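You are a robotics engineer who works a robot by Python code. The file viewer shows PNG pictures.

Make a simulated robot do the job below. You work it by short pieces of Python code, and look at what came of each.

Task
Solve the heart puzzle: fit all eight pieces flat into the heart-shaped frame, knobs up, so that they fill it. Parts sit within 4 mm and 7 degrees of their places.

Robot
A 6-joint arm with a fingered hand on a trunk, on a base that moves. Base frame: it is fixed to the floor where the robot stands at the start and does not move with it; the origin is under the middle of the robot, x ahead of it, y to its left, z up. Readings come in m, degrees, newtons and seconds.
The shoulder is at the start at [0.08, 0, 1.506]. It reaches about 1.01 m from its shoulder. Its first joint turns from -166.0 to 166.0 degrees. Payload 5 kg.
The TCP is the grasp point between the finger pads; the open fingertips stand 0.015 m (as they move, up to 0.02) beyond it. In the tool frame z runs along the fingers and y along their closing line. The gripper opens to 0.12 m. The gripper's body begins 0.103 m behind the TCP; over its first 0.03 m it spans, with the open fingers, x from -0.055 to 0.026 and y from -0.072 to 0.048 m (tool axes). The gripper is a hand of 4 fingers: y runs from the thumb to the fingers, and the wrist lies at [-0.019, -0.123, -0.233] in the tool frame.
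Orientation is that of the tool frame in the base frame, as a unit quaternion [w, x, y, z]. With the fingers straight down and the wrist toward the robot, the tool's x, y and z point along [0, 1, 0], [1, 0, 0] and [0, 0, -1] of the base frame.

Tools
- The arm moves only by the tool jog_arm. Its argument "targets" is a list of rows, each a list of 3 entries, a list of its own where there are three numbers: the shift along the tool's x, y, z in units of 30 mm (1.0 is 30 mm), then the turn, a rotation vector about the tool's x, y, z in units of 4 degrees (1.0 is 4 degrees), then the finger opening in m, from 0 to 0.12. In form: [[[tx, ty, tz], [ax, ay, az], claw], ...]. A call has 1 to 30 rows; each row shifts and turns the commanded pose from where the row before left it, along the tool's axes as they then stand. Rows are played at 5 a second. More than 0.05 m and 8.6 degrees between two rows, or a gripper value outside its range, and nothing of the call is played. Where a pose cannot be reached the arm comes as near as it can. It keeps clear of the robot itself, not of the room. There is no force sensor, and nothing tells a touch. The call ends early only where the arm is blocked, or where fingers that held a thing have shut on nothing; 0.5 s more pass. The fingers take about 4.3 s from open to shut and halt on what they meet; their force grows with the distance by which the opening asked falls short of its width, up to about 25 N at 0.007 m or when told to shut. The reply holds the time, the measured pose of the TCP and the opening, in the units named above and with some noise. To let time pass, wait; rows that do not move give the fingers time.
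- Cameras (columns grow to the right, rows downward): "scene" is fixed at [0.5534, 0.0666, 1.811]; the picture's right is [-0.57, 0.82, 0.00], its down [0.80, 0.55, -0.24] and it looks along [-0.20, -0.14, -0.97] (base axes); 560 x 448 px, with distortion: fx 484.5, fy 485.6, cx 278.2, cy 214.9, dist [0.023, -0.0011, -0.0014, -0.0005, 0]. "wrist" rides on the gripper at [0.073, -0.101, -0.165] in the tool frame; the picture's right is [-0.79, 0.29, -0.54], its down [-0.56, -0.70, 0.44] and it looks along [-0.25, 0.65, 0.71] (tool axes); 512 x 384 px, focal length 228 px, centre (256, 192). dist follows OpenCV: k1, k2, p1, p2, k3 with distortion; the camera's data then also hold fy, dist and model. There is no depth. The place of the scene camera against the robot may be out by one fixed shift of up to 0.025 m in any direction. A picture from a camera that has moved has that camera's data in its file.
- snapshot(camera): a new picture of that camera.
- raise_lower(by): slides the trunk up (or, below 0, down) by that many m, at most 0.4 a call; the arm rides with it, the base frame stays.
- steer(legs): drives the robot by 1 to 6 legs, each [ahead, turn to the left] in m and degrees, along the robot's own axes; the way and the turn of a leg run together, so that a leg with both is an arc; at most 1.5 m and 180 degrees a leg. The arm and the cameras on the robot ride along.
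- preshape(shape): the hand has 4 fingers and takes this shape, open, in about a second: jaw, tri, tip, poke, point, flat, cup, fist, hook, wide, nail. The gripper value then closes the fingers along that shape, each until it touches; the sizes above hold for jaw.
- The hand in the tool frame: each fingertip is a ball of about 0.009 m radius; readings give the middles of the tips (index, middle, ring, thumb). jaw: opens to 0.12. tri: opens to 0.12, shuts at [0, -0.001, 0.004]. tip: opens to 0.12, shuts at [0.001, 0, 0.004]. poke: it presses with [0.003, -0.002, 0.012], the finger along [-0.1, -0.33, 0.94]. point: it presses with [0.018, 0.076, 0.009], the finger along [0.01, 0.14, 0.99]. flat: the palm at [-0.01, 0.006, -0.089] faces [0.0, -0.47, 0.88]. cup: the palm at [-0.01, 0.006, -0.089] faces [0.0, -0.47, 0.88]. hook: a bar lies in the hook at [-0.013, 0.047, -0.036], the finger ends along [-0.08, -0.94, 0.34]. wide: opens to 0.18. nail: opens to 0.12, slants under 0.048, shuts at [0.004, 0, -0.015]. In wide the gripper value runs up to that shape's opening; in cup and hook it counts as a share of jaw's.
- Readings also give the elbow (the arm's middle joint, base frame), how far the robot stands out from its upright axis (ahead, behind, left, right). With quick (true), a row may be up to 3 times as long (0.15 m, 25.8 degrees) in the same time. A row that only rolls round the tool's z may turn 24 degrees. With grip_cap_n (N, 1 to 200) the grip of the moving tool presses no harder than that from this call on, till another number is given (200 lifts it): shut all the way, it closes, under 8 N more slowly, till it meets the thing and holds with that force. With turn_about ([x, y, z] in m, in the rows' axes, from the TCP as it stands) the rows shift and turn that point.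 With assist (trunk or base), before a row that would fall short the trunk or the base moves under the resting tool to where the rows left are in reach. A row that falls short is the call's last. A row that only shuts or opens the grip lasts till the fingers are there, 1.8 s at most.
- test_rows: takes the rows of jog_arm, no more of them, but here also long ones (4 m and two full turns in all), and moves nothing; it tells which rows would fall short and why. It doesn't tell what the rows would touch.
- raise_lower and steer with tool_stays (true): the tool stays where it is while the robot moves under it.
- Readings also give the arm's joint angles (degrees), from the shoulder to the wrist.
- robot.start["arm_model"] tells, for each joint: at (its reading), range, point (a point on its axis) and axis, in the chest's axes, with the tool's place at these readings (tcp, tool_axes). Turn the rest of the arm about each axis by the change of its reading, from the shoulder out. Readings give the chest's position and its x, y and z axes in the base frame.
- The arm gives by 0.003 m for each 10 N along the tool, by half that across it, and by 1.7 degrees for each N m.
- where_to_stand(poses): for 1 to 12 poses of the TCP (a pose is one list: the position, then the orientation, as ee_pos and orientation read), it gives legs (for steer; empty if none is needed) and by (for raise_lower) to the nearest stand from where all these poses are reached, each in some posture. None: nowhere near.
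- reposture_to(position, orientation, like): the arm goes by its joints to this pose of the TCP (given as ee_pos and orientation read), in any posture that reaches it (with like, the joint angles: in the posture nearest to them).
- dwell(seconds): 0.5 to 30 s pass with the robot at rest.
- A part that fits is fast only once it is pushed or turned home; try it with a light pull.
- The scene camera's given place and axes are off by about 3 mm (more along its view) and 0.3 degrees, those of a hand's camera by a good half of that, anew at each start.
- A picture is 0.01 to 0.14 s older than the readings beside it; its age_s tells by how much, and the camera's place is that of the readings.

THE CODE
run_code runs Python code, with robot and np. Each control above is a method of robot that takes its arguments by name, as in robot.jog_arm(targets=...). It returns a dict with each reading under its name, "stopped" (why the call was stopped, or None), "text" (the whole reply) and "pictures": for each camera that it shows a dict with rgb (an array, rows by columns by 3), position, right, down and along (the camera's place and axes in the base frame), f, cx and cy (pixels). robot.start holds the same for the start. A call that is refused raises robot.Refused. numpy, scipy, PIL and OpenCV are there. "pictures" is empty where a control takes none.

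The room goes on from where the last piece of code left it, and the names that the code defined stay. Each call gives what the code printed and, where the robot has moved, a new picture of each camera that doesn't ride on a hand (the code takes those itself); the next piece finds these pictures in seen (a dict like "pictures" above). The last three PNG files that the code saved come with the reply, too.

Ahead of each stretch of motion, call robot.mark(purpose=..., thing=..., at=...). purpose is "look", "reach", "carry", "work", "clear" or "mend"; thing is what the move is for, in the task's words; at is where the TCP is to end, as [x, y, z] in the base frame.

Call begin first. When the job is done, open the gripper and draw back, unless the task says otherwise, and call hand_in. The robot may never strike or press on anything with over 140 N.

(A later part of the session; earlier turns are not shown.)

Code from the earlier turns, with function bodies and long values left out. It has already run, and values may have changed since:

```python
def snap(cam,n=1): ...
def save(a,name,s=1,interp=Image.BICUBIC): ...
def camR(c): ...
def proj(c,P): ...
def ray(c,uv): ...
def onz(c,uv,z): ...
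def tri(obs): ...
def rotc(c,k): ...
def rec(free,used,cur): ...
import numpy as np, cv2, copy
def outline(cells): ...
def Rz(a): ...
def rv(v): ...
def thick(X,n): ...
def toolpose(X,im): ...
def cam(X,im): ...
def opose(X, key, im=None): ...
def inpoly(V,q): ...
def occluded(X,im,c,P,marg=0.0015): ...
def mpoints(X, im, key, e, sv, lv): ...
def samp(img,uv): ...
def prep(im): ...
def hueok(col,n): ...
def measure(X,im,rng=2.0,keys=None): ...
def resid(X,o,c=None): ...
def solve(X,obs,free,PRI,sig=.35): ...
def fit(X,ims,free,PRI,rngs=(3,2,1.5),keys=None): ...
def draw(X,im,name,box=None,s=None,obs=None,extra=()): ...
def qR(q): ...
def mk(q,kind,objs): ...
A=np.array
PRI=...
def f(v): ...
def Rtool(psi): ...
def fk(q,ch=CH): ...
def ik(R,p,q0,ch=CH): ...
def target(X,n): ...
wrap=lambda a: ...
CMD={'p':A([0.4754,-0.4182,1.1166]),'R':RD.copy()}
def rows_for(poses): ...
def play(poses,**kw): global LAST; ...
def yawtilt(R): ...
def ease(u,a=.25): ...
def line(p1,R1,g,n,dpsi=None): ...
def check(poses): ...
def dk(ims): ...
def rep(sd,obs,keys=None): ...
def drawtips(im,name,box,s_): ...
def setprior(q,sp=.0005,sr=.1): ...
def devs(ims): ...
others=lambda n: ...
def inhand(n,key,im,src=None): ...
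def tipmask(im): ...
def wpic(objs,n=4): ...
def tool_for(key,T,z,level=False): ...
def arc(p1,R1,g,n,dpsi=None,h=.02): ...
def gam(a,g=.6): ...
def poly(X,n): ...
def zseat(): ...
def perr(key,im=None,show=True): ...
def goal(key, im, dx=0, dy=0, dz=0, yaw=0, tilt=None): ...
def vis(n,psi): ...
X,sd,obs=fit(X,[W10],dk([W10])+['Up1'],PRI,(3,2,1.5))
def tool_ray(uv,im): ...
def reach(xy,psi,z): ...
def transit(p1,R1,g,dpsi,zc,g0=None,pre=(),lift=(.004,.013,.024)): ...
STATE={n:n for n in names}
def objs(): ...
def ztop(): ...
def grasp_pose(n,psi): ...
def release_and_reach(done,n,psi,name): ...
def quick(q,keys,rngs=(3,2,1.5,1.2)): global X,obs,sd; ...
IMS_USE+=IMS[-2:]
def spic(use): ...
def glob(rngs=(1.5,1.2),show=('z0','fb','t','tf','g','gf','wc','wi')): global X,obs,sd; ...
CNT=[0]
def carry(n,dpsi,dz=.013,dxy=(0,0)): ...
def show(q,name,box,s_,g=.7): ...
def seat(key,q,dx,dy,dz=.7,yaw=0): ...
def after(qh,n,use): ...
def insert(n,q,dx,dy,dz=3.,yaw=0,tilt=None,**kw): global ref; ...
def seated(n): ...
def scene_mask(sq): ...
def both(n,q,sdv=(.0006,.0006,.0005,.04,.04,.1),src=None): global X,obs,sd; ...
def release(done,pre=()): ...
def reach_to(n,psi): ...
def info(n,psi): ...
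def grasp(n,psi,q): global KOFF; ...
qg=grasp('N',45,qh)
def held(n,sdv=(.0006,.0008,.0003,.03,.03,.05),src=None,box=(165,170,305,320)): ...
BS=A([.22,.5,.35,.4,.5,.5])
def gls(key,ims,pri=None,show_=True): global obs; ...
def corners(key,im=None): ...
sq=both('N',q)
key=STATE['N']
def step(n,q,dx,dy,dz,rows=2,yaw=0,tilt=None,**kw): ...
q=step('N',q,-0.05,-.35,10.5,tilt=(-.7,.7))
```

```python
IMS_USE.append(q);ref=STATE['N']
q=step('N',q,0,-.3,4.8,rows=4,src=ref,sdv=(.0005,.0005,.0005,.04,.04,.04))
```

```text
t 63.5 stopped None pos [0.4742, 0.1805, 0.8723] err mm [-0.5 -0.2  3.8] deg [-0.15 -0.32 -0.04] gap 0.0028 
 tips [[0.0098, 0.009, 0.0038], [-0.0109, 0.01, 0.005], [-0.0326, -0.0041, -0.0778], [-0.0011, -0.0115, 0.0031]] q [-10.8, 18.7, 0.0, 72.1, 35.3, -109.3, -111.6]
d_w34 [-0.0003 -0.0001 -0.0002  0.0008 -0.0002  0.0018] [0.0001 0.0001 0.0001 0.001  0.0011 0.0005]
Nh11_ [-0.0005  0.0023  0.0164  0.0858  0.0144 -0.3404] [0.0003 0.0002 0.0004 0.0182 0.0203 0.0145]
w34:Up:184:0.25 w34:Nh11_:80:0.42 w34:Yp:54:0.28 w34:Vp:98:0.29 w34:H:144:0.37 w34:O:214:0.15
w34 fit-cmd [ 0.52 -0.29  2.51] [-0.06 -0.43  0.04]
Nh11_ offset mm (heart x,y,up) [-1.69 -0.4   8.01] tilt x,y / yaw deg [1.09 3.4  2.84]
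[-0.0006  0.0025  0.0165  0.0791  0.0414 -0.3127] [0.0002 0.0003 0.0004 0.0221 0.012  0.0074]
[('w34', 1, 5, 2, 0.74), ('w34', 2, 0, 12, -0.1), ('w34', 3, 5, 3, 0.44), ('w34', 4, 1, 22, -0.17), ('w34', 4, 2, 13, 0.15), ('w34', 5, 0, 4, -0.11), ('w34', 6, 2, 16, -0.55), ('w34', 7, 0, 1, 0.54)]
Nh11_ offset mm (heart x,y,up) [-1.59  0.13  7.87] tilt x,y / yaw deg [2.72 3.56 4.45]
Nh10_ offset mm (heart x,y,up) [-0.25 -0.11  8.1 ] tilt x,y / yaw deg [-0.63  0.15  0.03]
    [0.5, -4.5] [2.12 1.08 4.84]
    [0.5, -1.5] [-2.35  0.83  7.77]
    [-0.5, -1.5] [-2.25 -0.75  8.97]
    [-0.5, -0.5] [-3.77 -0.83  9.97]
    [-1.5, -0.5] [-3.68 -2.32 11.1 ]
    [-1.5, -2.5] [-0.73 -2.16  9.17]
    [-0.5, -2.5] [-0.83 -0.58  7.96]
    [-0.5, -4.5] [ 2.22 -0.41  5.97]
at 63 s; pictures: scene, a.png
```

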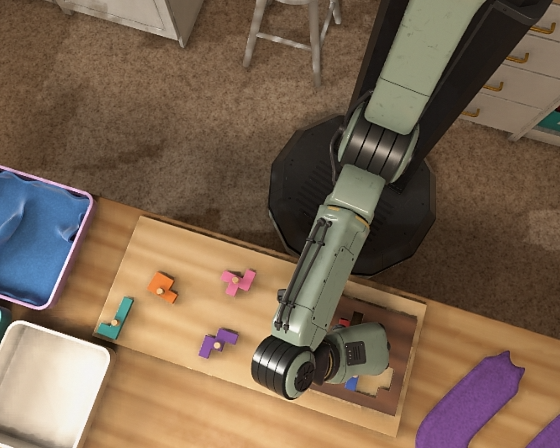

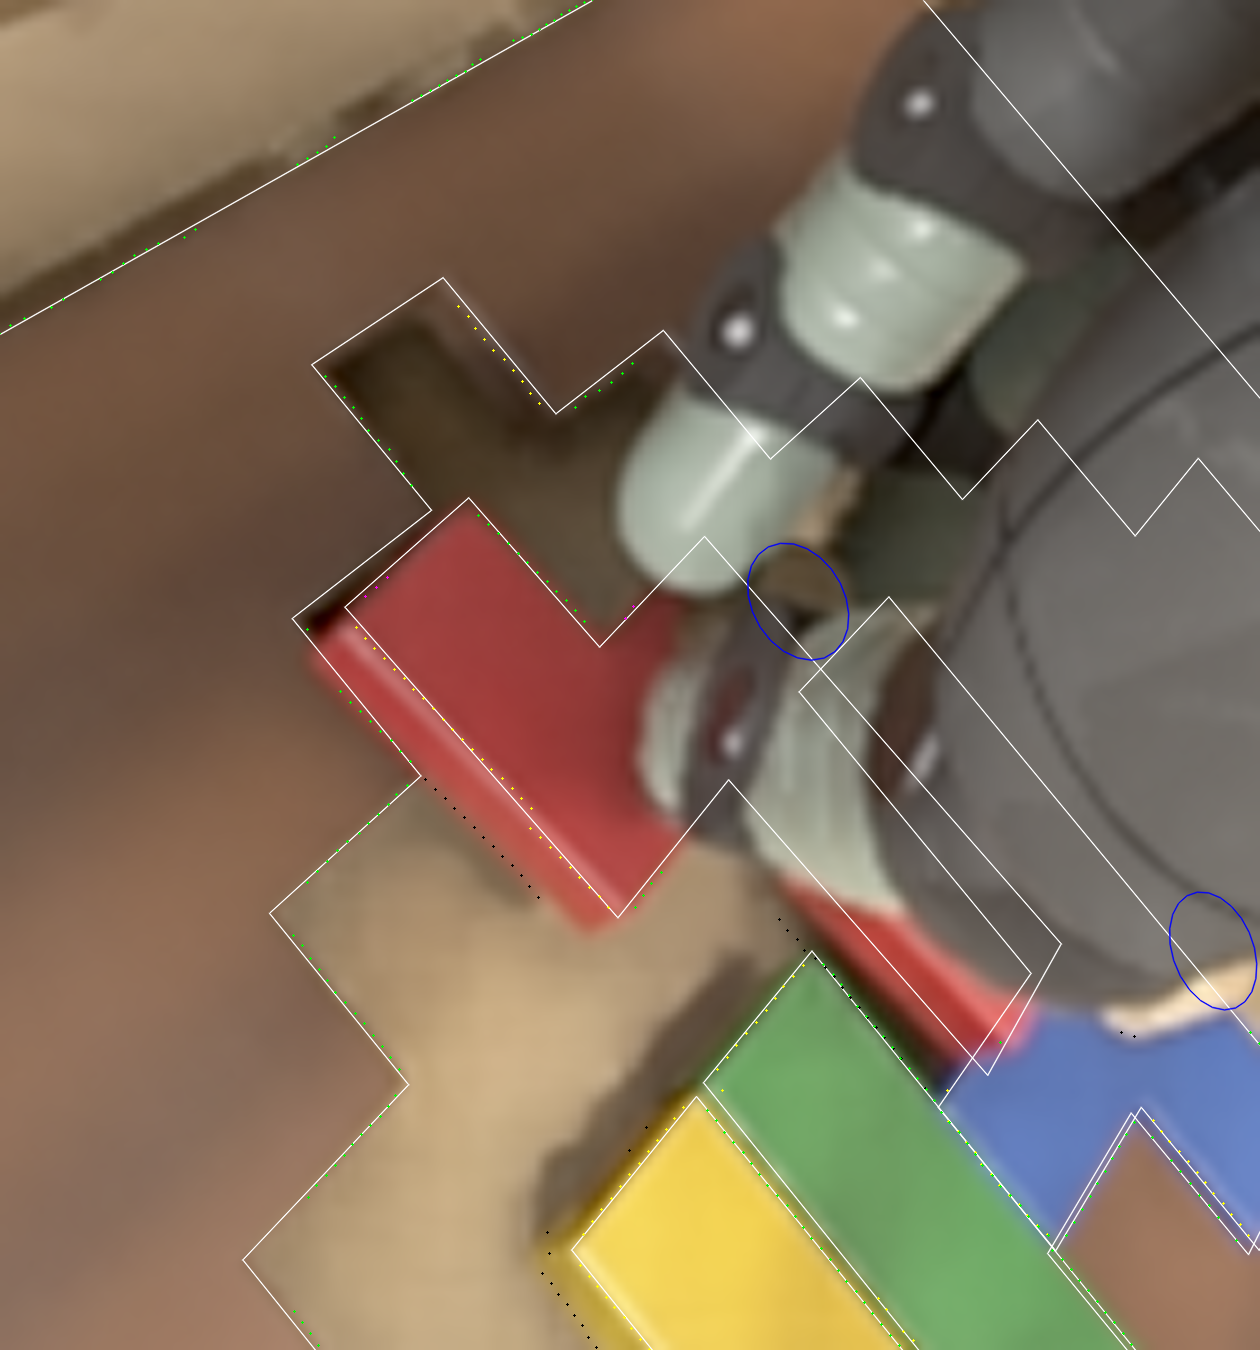

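```python
key=STATE['N'];X[key]=X[ref].copy();X[key][5]+=.11;PRI[key]=(X[key].copy(),A([.001,.001,.0007,.06,.06,.1]))
quick(q,[key],(3,2,1.5));gls(key,[q]);corners(key,q);show(q,'b.png',(165,170,305,320),9)
robot.mark(purpose='mend',thing='red puzzle piece',at=[float(x) for x in CMD['p']+[0,0,-.004]])
play(line(CMD['p']+[0,0,.006],CMD['R'],0.,2))
q=held('N',sdv=(.001,.001,.0005,.06,.06,.15));gls(STATE['N'],[q]);corners(STATE['N'],q)
```

```text
d_w34 [-0.0003 -0.0001 -0.0002  0.0009 -0.0003  0.0018] [0.0001 0.0001 0.0001 0.001  0.0011 0.0005]
Nh11_ [-0.0001  0.0034  0.0161  0.0722 -0.0459 -0.314 ] [0.0003 0.0003 0.0006 0.0171 0.0177 0.0117]
w34:Up:184:0.25 w34:Nh11_:83:0.32 w34:Yp:55:0.28 w34:Vp:98:0.28 w34:H:145:0.36 w34:O:214:0.15
w34 fit-cmd [ 0.52 -0.29  2.51] [-0.06 -0.44  0.04]
[ 0.      0.0033  0.0162  0.0703 -0.0511 -0.3084] [0.0002 0.0003 0.0006 0.0248 0.0137 0.0076]
[('w34', 1, 5, 2, 0.39), ('w34', 2, 0, 12, -0.33), ('w34', 3, 0, 4, 0.12), ('w34', 4, 1, 28, 0.28), ('w34', 4, 2, 16, -0.47), ('w34', 5, 0, 3, 0.24), ('w34', 6, 1, 4, -0.4), ('w34', 6, 2, 12, -0.15), ('w34', 7, 0, 1, 0.04)]
Nh11_ offset mm (heart x,y,up) [-0.18 -0.65  8.24] tilt x,y / yaw deg [-2.08  1.26  4.6 ]
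    [0.5, -4.5] [3.77 0.29 9.77]
    [0.5, -1.5] [-0.97  0.07  7.68]
    [-0.5, -1.5] [-0.9  -1.53  8.15]
    [-0.5, -0.5] [-2.51 -1.6   7.44]
    [-1.5, -0.5] [-2.44 -3.1   7.89]
    [-1.5, -2.5] [ 0.68 -2.95  9.26]
    [-0.5, -2.5] [ 0.61 -1.36  8.79]
    [-0.5, -4.5] [ 3.83 -1.21 10.21]
t 64.1 stopped None pos [0.4749, 0.1794, 0.8752] err mm [ 0.2 -1.3  0.7] deg [-0.23 -0.11 -0.07] gap 0.0027 
 tips [[0.0098, 0.009, 0.0038], [-0.0109, 0.01, 0.005], [-0.0326, -0.0041, -0.0778], [-0.0011, -0.0115, 0.0031]] q [-10.8, 18.6, 0.0, 72.8, 35.4, -110.0, -111.1]
d_w35 [-0.0001 -0.     -0.0001  0.0002  0.0009  0.0008] [0.0001 0.0001 0.0001 0.001  0.0011 0.0006]
Nh12_ [ 0.0001  0.0033  0.0163  0.0795 -0.0154 -0.3018] [0.0003 0.0002 0.0004 0.0174 0.0175 0.0121]
w35:Up:179:0.24 w35:Nh12_:77:0.25 w35:Yp:54:0.29 w35:Vp:98:0.28 w35:H:137:0.33 w35:O:191:0.16
w35 fit-cmd [ 0.51 -0.46 -0.31] [-0.13 -0.26  0.06]
Nh12_ offset mm (heart x,y,up) [-0.79  0.16 11.29] tilt x,y / yaw deg [-0.14  2.47  5.04]
[ 0.0002  0.0032  0.0163  0.0582 -0.0224 -0.2992] [0.0002 0.0003 0.0004 0.0251 0.0134 0.0078]
[('w35', 1, 5, 2, -0.16), ('w35', 2, 0, 12, -0.11), ('w35', 3, 0, 4, 0.14), ('w35', 4, 1, 28, 0.5), ('w35', 4, 2, 15, -0.22), ('w35', 5, 0, 3, 0.17), ('w35', 6, 1, 3, -0.3), ('w35', 6, 2, 8, -0.11), ('w35', 7, 0, 1, -0.06)]
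Nh12_ offset mm (heart x,y,up) [-0.51  0.17 11.3 ] tilt x,y / yaw deg [-0.11  1.18  5.16]
    [0.5, -4.5] [ 3.89  1.21 11.16]
    [0.5, -1.5] [-1.4   0.97 11.1 ]
    [-0.5, -1.5] [-1.32 -0.82 11.51]
    [-0.5, -0.5] [-3.11 -0.9  11.5 ]
    [-1.5, -0.5] [-3.03 -2.6  11.88]
    [-1.5, -2.5] [ 0.46 -2.44 11.92]
    [-0.5, -2.5] [ 0.37 -0.64 11.51]
    [-0.5, -4.5] [ 3.97 -0.48 11.54]
at 64 s; pictures: scene, b.png, a.png
```

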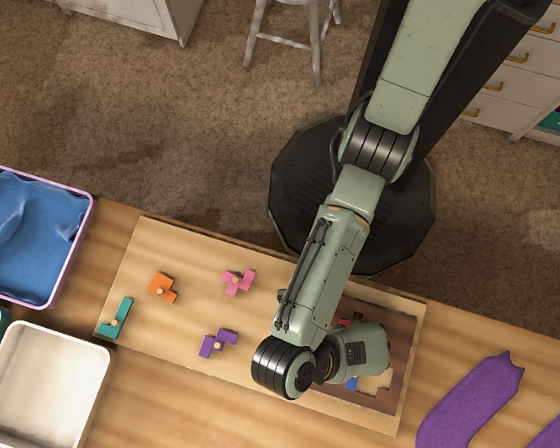

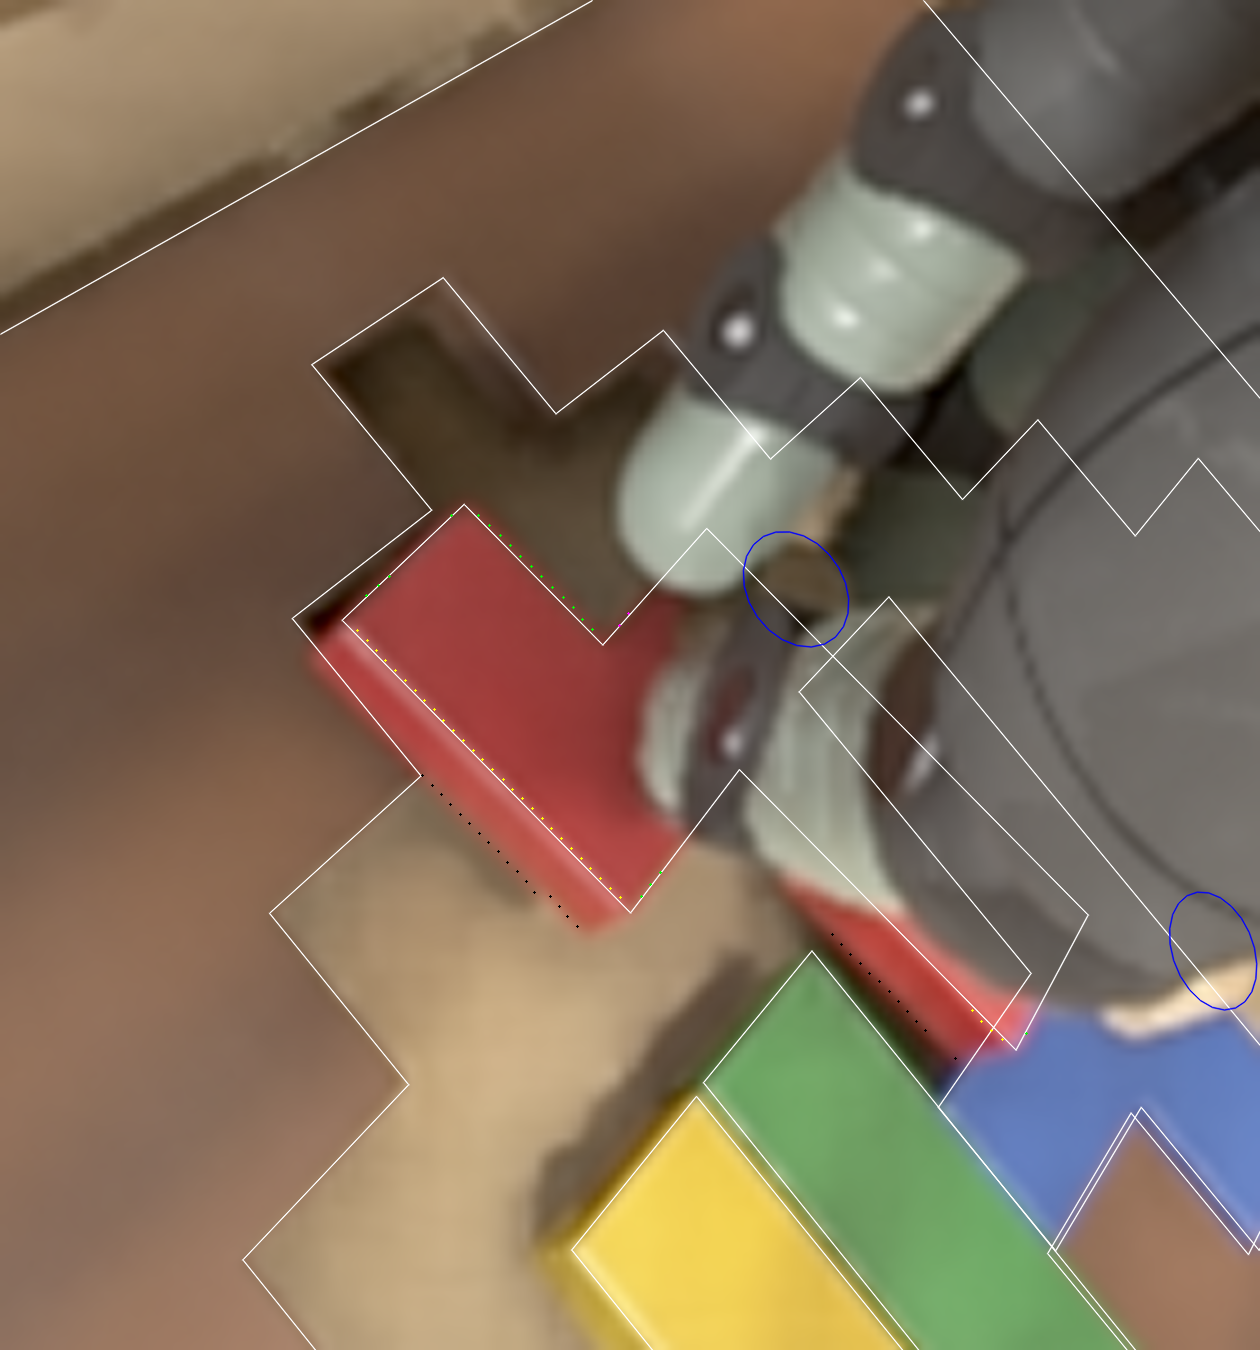

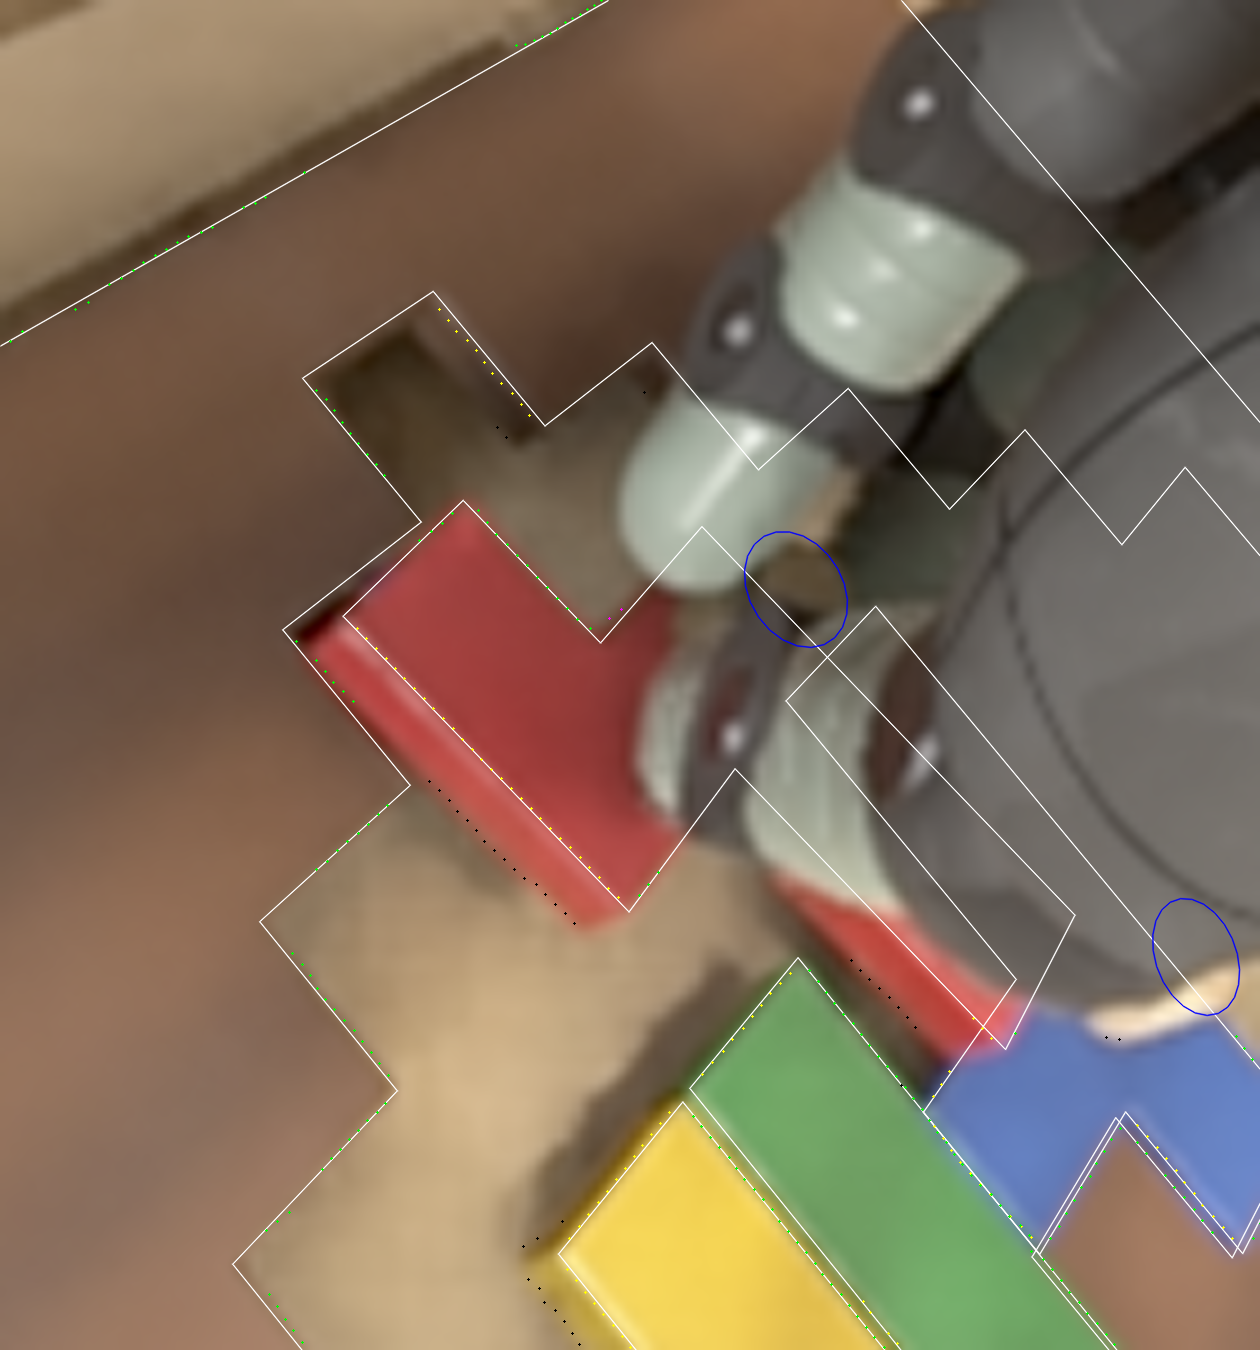

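```python
def multi(n,q,wps,**kw):
    key=STATE[n];P=[(*goal(key,q,*w),0.) for w in wps]
    t=robot.test_rows(targets=rows_for(P))['text'];assert t.startswith('every row'),t
    play(P);kw.setdefault('src',key);kw.setdefault('sdv',(.0004,.0004,.0004,.03,.03,.05));q=held(n,**kw);gls(STATE[n],[q]);perr(key,q);corners(STATE[n],q);return q
q=multi('N',q,[(-.9,-.2,11.3,1.5,(0,4)),(-1.2,-.3,10.3,0,(0,5)),(-1.2,-.3,9,0,(0,5)),(-1.2,-.3,8.0,0,(0,5))])
```

```text
t 65.2 stopped None pos [0.4755, 0.1805, 0.8709] err mm [ 0.8 -1.1 -0.4] deg [0.06 0.27 0.12] gap 0.0027 
 tips [[0.0098, 0.009, 0.0038], [-0.0109, 0.01, 0.005], [-0.0326, -0.0041, -0.0778], [-0.0011, -0.0115, 0.0031]] q [-11.6, 17.2, 0.0, 75.3, 33.5, -107.6, -105.3]
d_w36 [-0.0006 -0.0002 -0.0005  0.0017 -0.0009  0.0022] [0.0001 0.0001 0.0001 0.0011 0.0011 0.0006]
Nh13_ [ 0.0005  0.0035  0.0162  0.0738 -0.0345 -0.2988] [0.0002 0.0002 0.0003 0.0157 0.0155 0.0108]
w36:Up:207:0.30 w36:Nh13_:80:0.39 w36:Yp:47:0.37 w36:Vp:83:0.31 w36:H:128:0.37 w36:O:194:0.19
w36 fit-cmd [ 0.4  -0.79 -0.28] [0.06 0.18 0.1 ]
Nh13_ offset mm (heart x,y,up) [-1.32  0.15  8.15] tilt x,y / yaw deg [-0.36  5.31  0.1 ]
[ 0.0005  0.0033  0.0162  0.0537 -0.0377 -0.3022] [0.0002 0.0002 0.0003 0.0197 0.0125 0.0072]
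[('w36', 1, 5, 3, 0.24), ('w36', 2, 0, 12, 0.05), ('w36', 3, 0, 2, -0.31), ('w36', 4, 1, 28, 0.53), ('w36', 4, 2, 14, -0.33), ('w36', 5, 0, 3, -0.03), ('w36', 6, 1, 3, -0.6), ('w36', 6, 2, 12, 0.51), ('w36', 7, 0, 1, -0.06)]
Nh13_ offset mm (heart x,y,up) [-1.13  0.12  8.11] tilt x,y / yaw deg [-0.2   4.16 -0.12]
Nh12_ offset mm (heart x,y,up) [-1.34  0.05  8.04] tilt x,y / yaw deg [0.56 4.66 0.05]
    [0.5, -4.5] [-1.25  0.1   7.61]
    [0.5, -1.5] [-1.13  0.1   7.4 ]
    [-0.5, -1.5] [-1.08  0.14  8.85]
    [-0.5, -0.5] [-1.04  0.14  8.78]
    [-1.5, -0.5] [-0.99  0.19 10.14]
    [-1.5, -2.5] [-1.07  0.19 10.28]
    [-0.5, -2.5] [-1.12  0.14  8.83]
    [-0.5, -4.5] [-1.2   0.14  8.97]
at 65 s; pictures: scene, a.png
```

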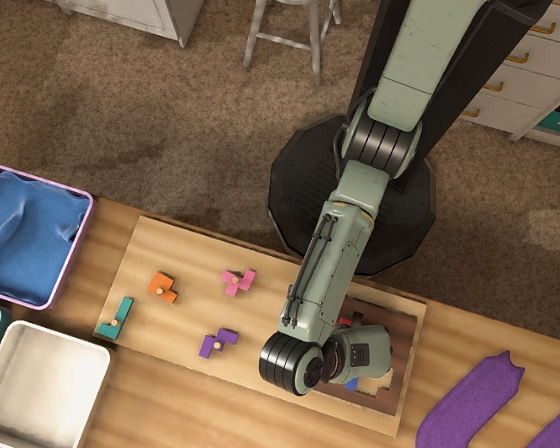

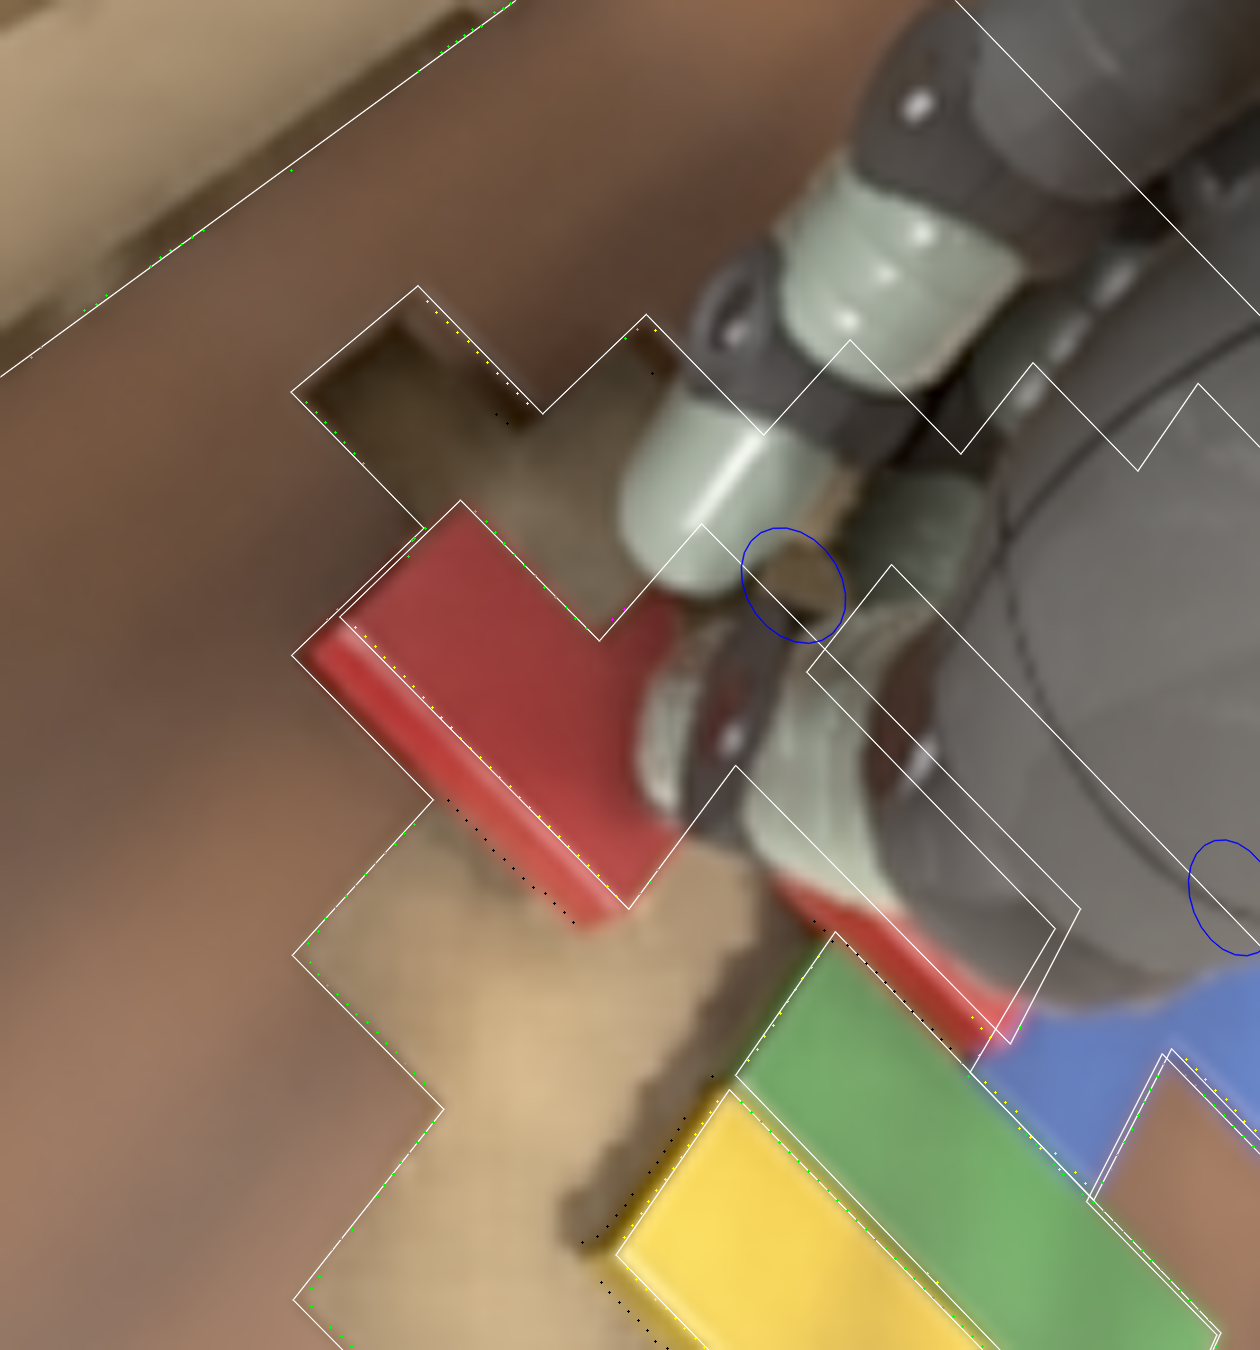

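```python
q=multi('N',q,[(.3,-.3,7.9,0,(0,4.2)),(.3,-.3,7.0,0,(0,3.6)),(.3,-.3,5.8,0,(0,2.5)),(.2,-.3,4.6,0,(0,1.2))])
```

```text
t 66.2 stopped None pos [0.4748, 0.1801, 0.8675] err mm [-0.4 -1.7 -0.2] deg [-0.23  0.09 -0.06] gap 0.0013 
 tips [[0.0112, 0.0089, 0.0048], [-0.0113, 0.0103, 0.0053], [-0.0332, -0.0062, -0.076], [-0.0007, -0.0117, 0.0042]] q [-10.4, 17.7, 0.0, 73.2, 35.6, -107.2, -107.1]
d_w37 [-0.0007  0.0006 -0.0001  0.0003  0.0001  0.001 ] [0.0001 0.0001 0.0001 0.0011 0.001  0.0006]
Nh14_ [ 0.0005  0.0032  0.0163  0.0716  0.0114 -0.3352] [0.0002 0.0002 0.0003 0.0168 0.0115 0.0082]
w37:Up:187:0.32 w37:Nh14_:71:0.34 w37:Yp:41:0.55 w37:Vp:70:0.46 w37:H:102:0.42 w37:O:197:0.18
w37 fit-cmd [ 0.88 -1.01 -0.16] [-0.16 -0.06  0.02]
Nh14_ offset mm (heart x,y,up) [-1.02  0.04  4.64] tilt x,y / yaw deg [ 2.17  3.33 -1.91]
[ 0.0006  0.0031  0.0163  0.0598  0.008  -0.3296] [0.0002 0.0002 0.0003 0.0199 0.0114 0.0067]
[('w37', 1, 5, 2, -0.76), ('w37', 2, 0, 7, -0.14), ('w37', 3, 0, 2, 0.14), ('w37', 4, 1, 28, 0.36), ('w37', 4, 2, 13, -0.51), ('w37', 5, 0, 4, -0.01), ('w37', 6, 1, 11, -0.22), ('w37', 6, 2, 1, -0.07), ('w37', 7, 0, 2, -0.01)]
Nh14_ offset mm (heart x,y,up) [-0.85  0.13  4.63] tilt x,y / yaw deg [ 2.21  2.62 -1.61]
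Nh13_ offset mm (heart x,y,up) [-0.28 -0.76  4.7 ] tilt x,y / yaw deg [-0.15  1.48 -0.08]
    [0.5, -4.5] [-2.29 -0.07  2.32]
    [0.5, -1.5] [-0.59 -0.13  4.55]
    [-0.5, -1.5] [-0.56  0.41  5.47]
    [-0.5, -0.5] [0.02 0.39 6.23]
    [-1.5, -0.5] [0.04 0.9  7.1 ]
    [-1.5, -2.5] [-1.08  0.94  5.63]
    [-0.5, -2.5] [-1.11  0.4   4.7 ]
    [-0.5, -4.5] [-2.26  0.44  3.19]
at 66 s; pictures: scene, a.png
```

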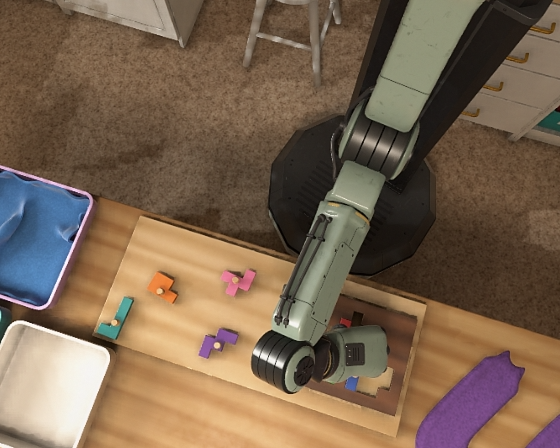

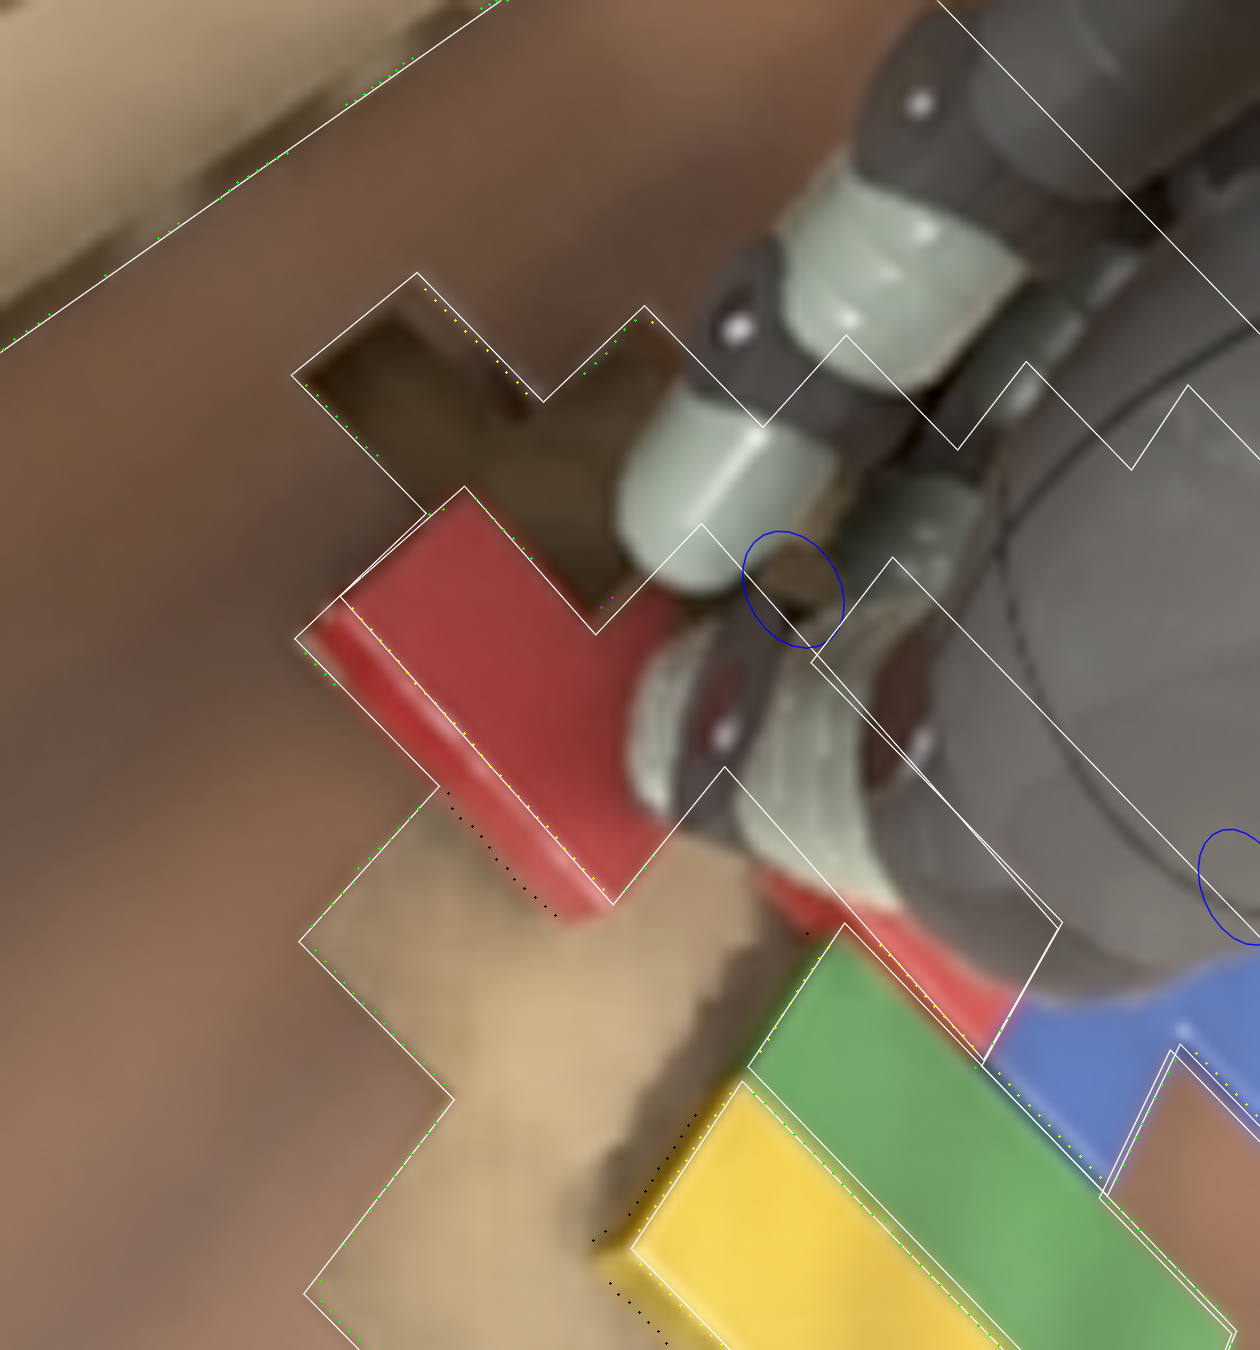

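```python
def renew(ns,q):
    ks=[]
    for n in ns:
        CNT[0]+=1;k=f'{n}{CNT[0]}p';X[k]=X[STATE[n]].copy();PRI[k]=(X[k].copy(),A([.001,.001,.02]));q['objs']=[k if o==STATE[n] else o for o in q['objs']];STATE[n]=k;ks.append(k)
    return ks
ks=renew('Y',q);quick(q,ks);[perr(k) for k in ks]
key=STATE['N'];x0=X[key].copy()
for a in(0.01,.03,.05,.07):
    mu=X['Nh13_'].copy();mu[4]=a;X[key]=x0.copy();gls(key,[q],(mu,A([.0006,.0006,.0004,.02,.001,.1])));corners(key,q)
X[key]=x0
save(gam(q['rgb'][215:275,190:250]),'a.png',18)
```

```text
d_w37 [-0.0007  0.0006 -0.0001  0.0004  0.0001  0.001 ] [0.0001 0.0001 0.0001 0.0011 0.001  0.0006]
Y15p [0.5248 0.2198 5.009 ] [0.0002 0.0002 0.0094]
w37:Up:187:0.32 w37:Nh14_:70:0.39 w37:Y15p:44:0.20 w37:Vp:74:0.48 w37:H:103:0.42 w37:O:197:0.18
w37 fit-cmd [ 0.88 -1.02 -0.14] [-0.16 -0.05  0.03]
Y15p offset mm (heart x,y,up) [ 0.1  -0.48  0.  ] tilt x,y / yaw deg [ 0.    0.   -0.11]
[ 0.0006  0.0031  0.0162  0.0582  0.01   -0.3275] [0.0002 0.0002 0.0003 0.0155 0.001  0.0045]
[('w37', 1, 5, 2, -0.71), ('w37', 2, 0, 7, -0.16), ('w37', 3, 0, 2, 0.14), ('w37', 4, 1, 28, 0.39), ('w37', 4, 2, 12, -0.55), ('w37', 5, 0, 4, -0.01), ('w37', 6, 1, 11, -0.23), ('w37', 6, 2, 1, -0.07), ('w37', 7, 0, 2, -0.01)]
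Nh14_ offset mm (heart x,y,up) [-0.9   0.2   4.72] tilt x,y / yaw deg [ 2.35  2.57 -1.48]
    [0.5, -4.5] [-2.24  0.03  2.3 ]
    [0.5, -1.5] [-0.66 -0.04  4.67]
    [-0.5, -1.5] [-0.63  0.46  5.58]
    [-0.5, -0.5] [-0.1   0.43  6.39]
    [-1.5, -0.5] [-0.07  0.9   7.24]
    [-1.5, -2.5] [-1.11  0.95  5.67]
    [-0.5, -2.5] [-1.14  0.45  4.77]
    [-0.5, -4.5] [-2.21  0.5   3.15]
[ 0.0006  0.0031  0.016   0.065   0.0299 -0.3179] [0.0002 0.0002 0.0004 0.0161 0.001  0.0045]
[('w37', 1, 5, 2, -0.56), ('w37', 2, 0, 7, -0.13), ('w37', 3, 5, 1, 0.04), ('w37', 4, 1, 28, 0.25), ('w37', 4, 2, 13, -0.52), ('w37', 5, 0, 4, 0.17), ('w37', 6, 1, 11, -0.22), ('w37', 6, 2, 1, 0.33), ('w37', 7, 0, 2, -0.41)]
Nh14_ offset mm (heart x,y,up) [-1.17  0.5   4.95] tilt x,y / yaw deg [ 3.33  3.27 -0.91]
    [0.5, -4.5] [-2.05  0.45  1.57]
    [0.5, -1.5] [-1.02  0.35  4.95]
    [-0.5, -1.5] [-0.99  0.63  6.1 ]
    [-0.5, -0.5] [-0.64  0.6   7.25]
    [-1.5, -0.5] [-0.6   0.86  8.33]
    [-1.5, -2.5] [-1.28  0.93  6.1 ]
    [-0.5, -2.5] [-1.32  0.65  4.95]
    [-0.5, -4.5] [-2.02  0.72  2.65]
[ 0.0006  0.003   0.0159  0.0733  0.0497 -0.3088] [0.0002 0.0002 0.0004 0.016  0.001  0.0045]
[('w37', 1, 5, 2, -0.51), ('w37', 2, 0, 7, -0.07), ('w37', 3, 5, 1, 0.14), ('w37', 4, 1, 28, 0.09), ('w37', 4, 2, 13, -0.5), ('w37', 5, 0, 4, 0.42), ('w37', 6, 1, 11, -0.07), ('w37', 6, 2, 1, 0.33), ('w37', 7, 0, 2, -0.71)]
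Nh14_ offset mm (heart x,y,up) [-1.5   0.76  5.1 ] tilt x,y / yaw deg [ 4.28  4.05 -0.37]
    [0.5, -4.5] [-1.97  0.86  0.76]
    [0.5, -1.5] [-1.44  0.7   5.13]
    [-0.5, -1.5] [-1.39  0.77  6.55]
    [-0.5, -0.5] [-1.21  0.72  8.03]
    [-1.5, -0.5] [-1.16  0.79  9.37]
    [-1.5, -2.5] [-1.51  0.9   6.48]
    [-0.5, -2.5] [-1.56  0.82  5.07]
    [-0.5, -4.5] [-1.92  0.93  2.09]
[ 0.0005  0.0029  0.0158  0.0798  0.0695 -0.299 ] [0.0002 0.0002 0.0004 0.0159 0.001  0.0044]
[('w37', 1, 5, 2, -0.41), ('w37', 2, 0, 7, -0.02), ('w37', 3, 5, 1, 0.04), ('w37', 4, 1, 28, -0.01), ('w37', 4, 2, 13, -0.46), ('w37', 5, 0, 3, 0.74), ('w37', 6, 1, 11, 0.06), ('w37', 6, 2, 1, 0.53), ('w37', 7, 0, 2, -1.11)]
Nh14_ offset mm (heart x,y,up) [-1.81  0.99  5.29] tilt x,y / yaw deg [5.27 4.72 0.22]
    [0.5, -4.5] [-1.83  1.27 -0.02]
    [0.5, -1.5] [-1.84  1.02  5.38]
    [-0.5, -1.5] [-1.77  0.86  7.02]
    [-0.5, -0.5] [-1.78  0.78  8.86]
    [-1.5, -0.5] [-1.71  0.63 10.41]
    [-1.5, -2.5] [-1.71  0.8   6.84]
    [-0.5, -2.5] [-1.78  0.95  5.2 ]
    [-0.5, -4.5] [-1.77  1.12  1.52]
at 66 s; pictures: a.png
```

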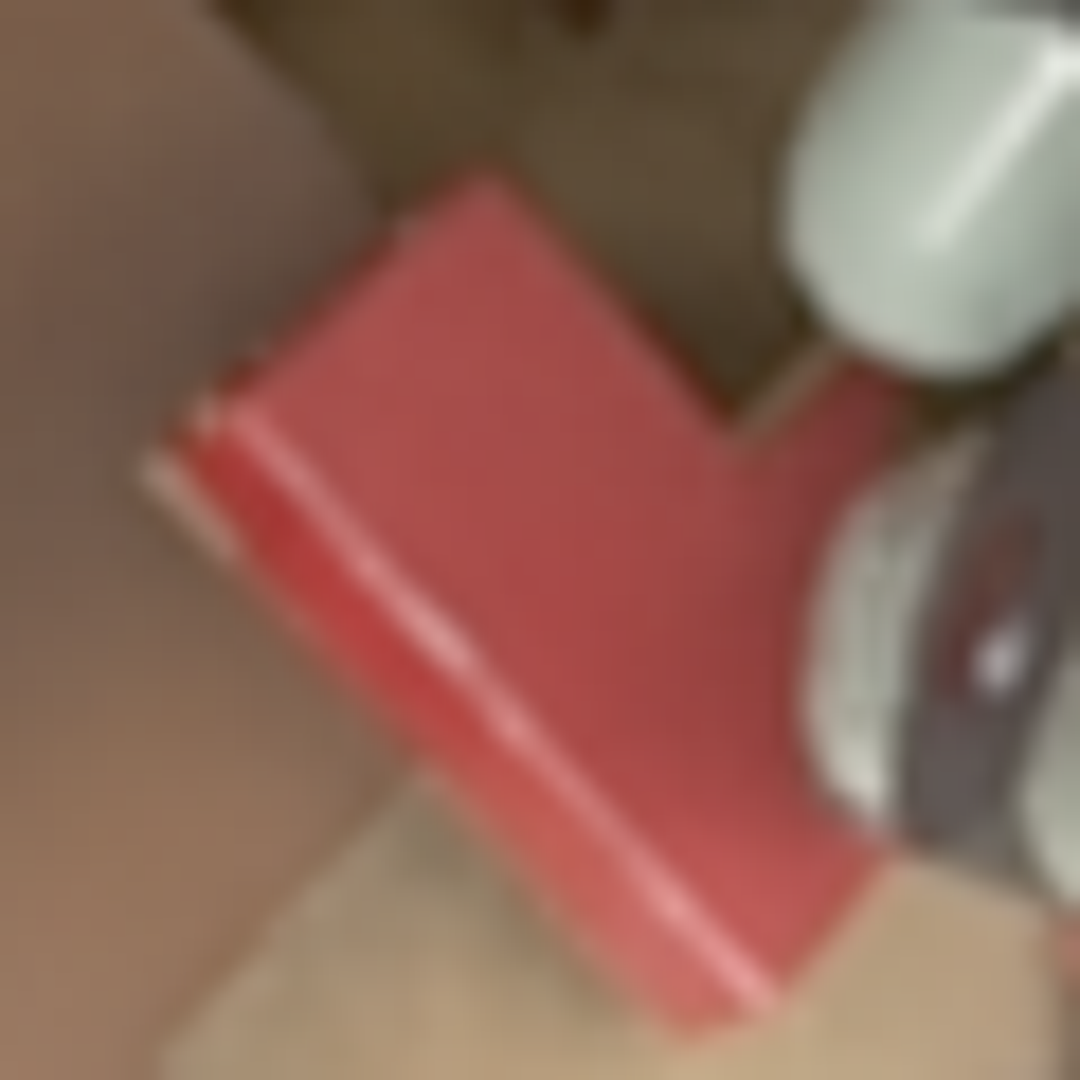

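```python
ks=renew('V',q);quick(q,ks);[perr(k) for k in ks];perr(STATE['N'],q)
q=multi('N',q,[(-.7,-.6,4.3,-1.1,(2,2.2)),(-.7,-.6,3.,-1.,(1.6,1.8)),(-.7,-.5,1.8,-1.,(1.2,1.4))])
```

```text
d_w37 [-0.0006  0.0006 -0.     -0.0003  0.0002  0.001 ] [0.0001 0.0001 0.0001 0.0011 0.001  0.0006]
V16p [0.5611 0.1678 1.8736] [0.0001 0.0001 0.0041]
w37:Up:188:0.33 w37:Nh14_:70:0.39 w37:Y15p:44:0.20 w37:V16p:102:0.23 w37:H:101:0.41 w37:O:194:0.17
w37 fit-cmd [ 0.92 -1.06 -0.09] [-0.2  -0.05  0.02]
V16p offset mm (heart x,y,up) [-0.27  0.13  0.  ] tilt x,y / yaw deg [0.   0.   0.24]
Nh14_ offset mm (heart x,y,up) [-0.92  0.12  4.7 ] tilt x,y / yaw deg [ 2.22  2.66 -1.61]
t 67.1 stopped None pos [0.475, 0.1817, 0.8651] err mm [-0.5  0.1  0.3] deg [-0.25 -0.17 -0.13] gap 0.0012 
 tips [[0.0112, 0.0089, 0.0048], [-0.0113, 0.0103, 0.0053], [-0.0335, -0.0057, -0.075], [-0.0007, -0.0117, 0.0042]] q [-9.9, 17.3, 0.0, 73.0, 36.5, -106.6, -108.8]
d_w38 [-0.0014 -0.0019 -0.0009 -0.0025  0.0014  0.0021] [0.0001 0.0001 0.0001 0.001  0.001  0.0006]
Nh17_ [ 0.0006  0.0032  0.0162  0.0761  0.0151 -0.3306] [0.0002 0.0002 0.0003 0.0167 0.0125 0.009 ]
w38:Up:180:0.31 w38:Nh17_:71:0.26 w38:Y15p:47:0.22 w38:V16p:111:0.25 w38:H:116:0.43 w38:O:186:0.18
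w38 fit-cmd [-0.2  -0.45 -0.38] [-0.19 -0.03 -0.13]
Nh17_ offset mm (heart x,y,up) [-0.05  0.43  1.57] tilt x,y / yaw deg [ 1.32  2.4  -1.19]
[ 0.0006  0.0032  0.0162  0.0536  0.0077 -0.3257] [0.0002 0.0002 0.0003 0.0203 0.0114 0.0068]
[('w38', 1, 5, 2, -0.76), ('w38', 2, 0, 8, 0.02), ('w38', 4, 1, 28, 0.27), ('w38', 4, 2, 13, -0.19), ('w38', 5, 0, 3, -0.13), ('w38', 6, 1, 7, -0.4), ('w38', 6, 2, 3, 0.43), ('w38', 7, 0, 2, -0.01)]
Nh17_ offset mm (heart x,y,up) [0.43 0.48 1.63] tilt x,y / yaw deg [ 1.32  1.04 -0.93]
Nh14_ offset mm (heart x,y,up) [0.22 0.39 1.51] tilt x,y / yaw deg [ 1.22  1.38 -1.15]
    [0.5, -4.5] [-0.39  0.35  0.32]
    [0.5, -1.5] [0.58 0.32 1.67]
    [-0.5, -1.5] [0.58 0.64 2.04]
    [-0.5, -0.5] [0.91 0.63 2.5 ]
    [-1.5, -0.5] [0.92 0.93 2.84]
    [-1.5, -2.5] [0.28 0.95 1.95]
    [-0.5, -2.5] [0.27 0.63 1.59]
    [-0.5, -4.5] [-0.38  0.65  0.67]
at 67 s; pictures: scene, a.png
```

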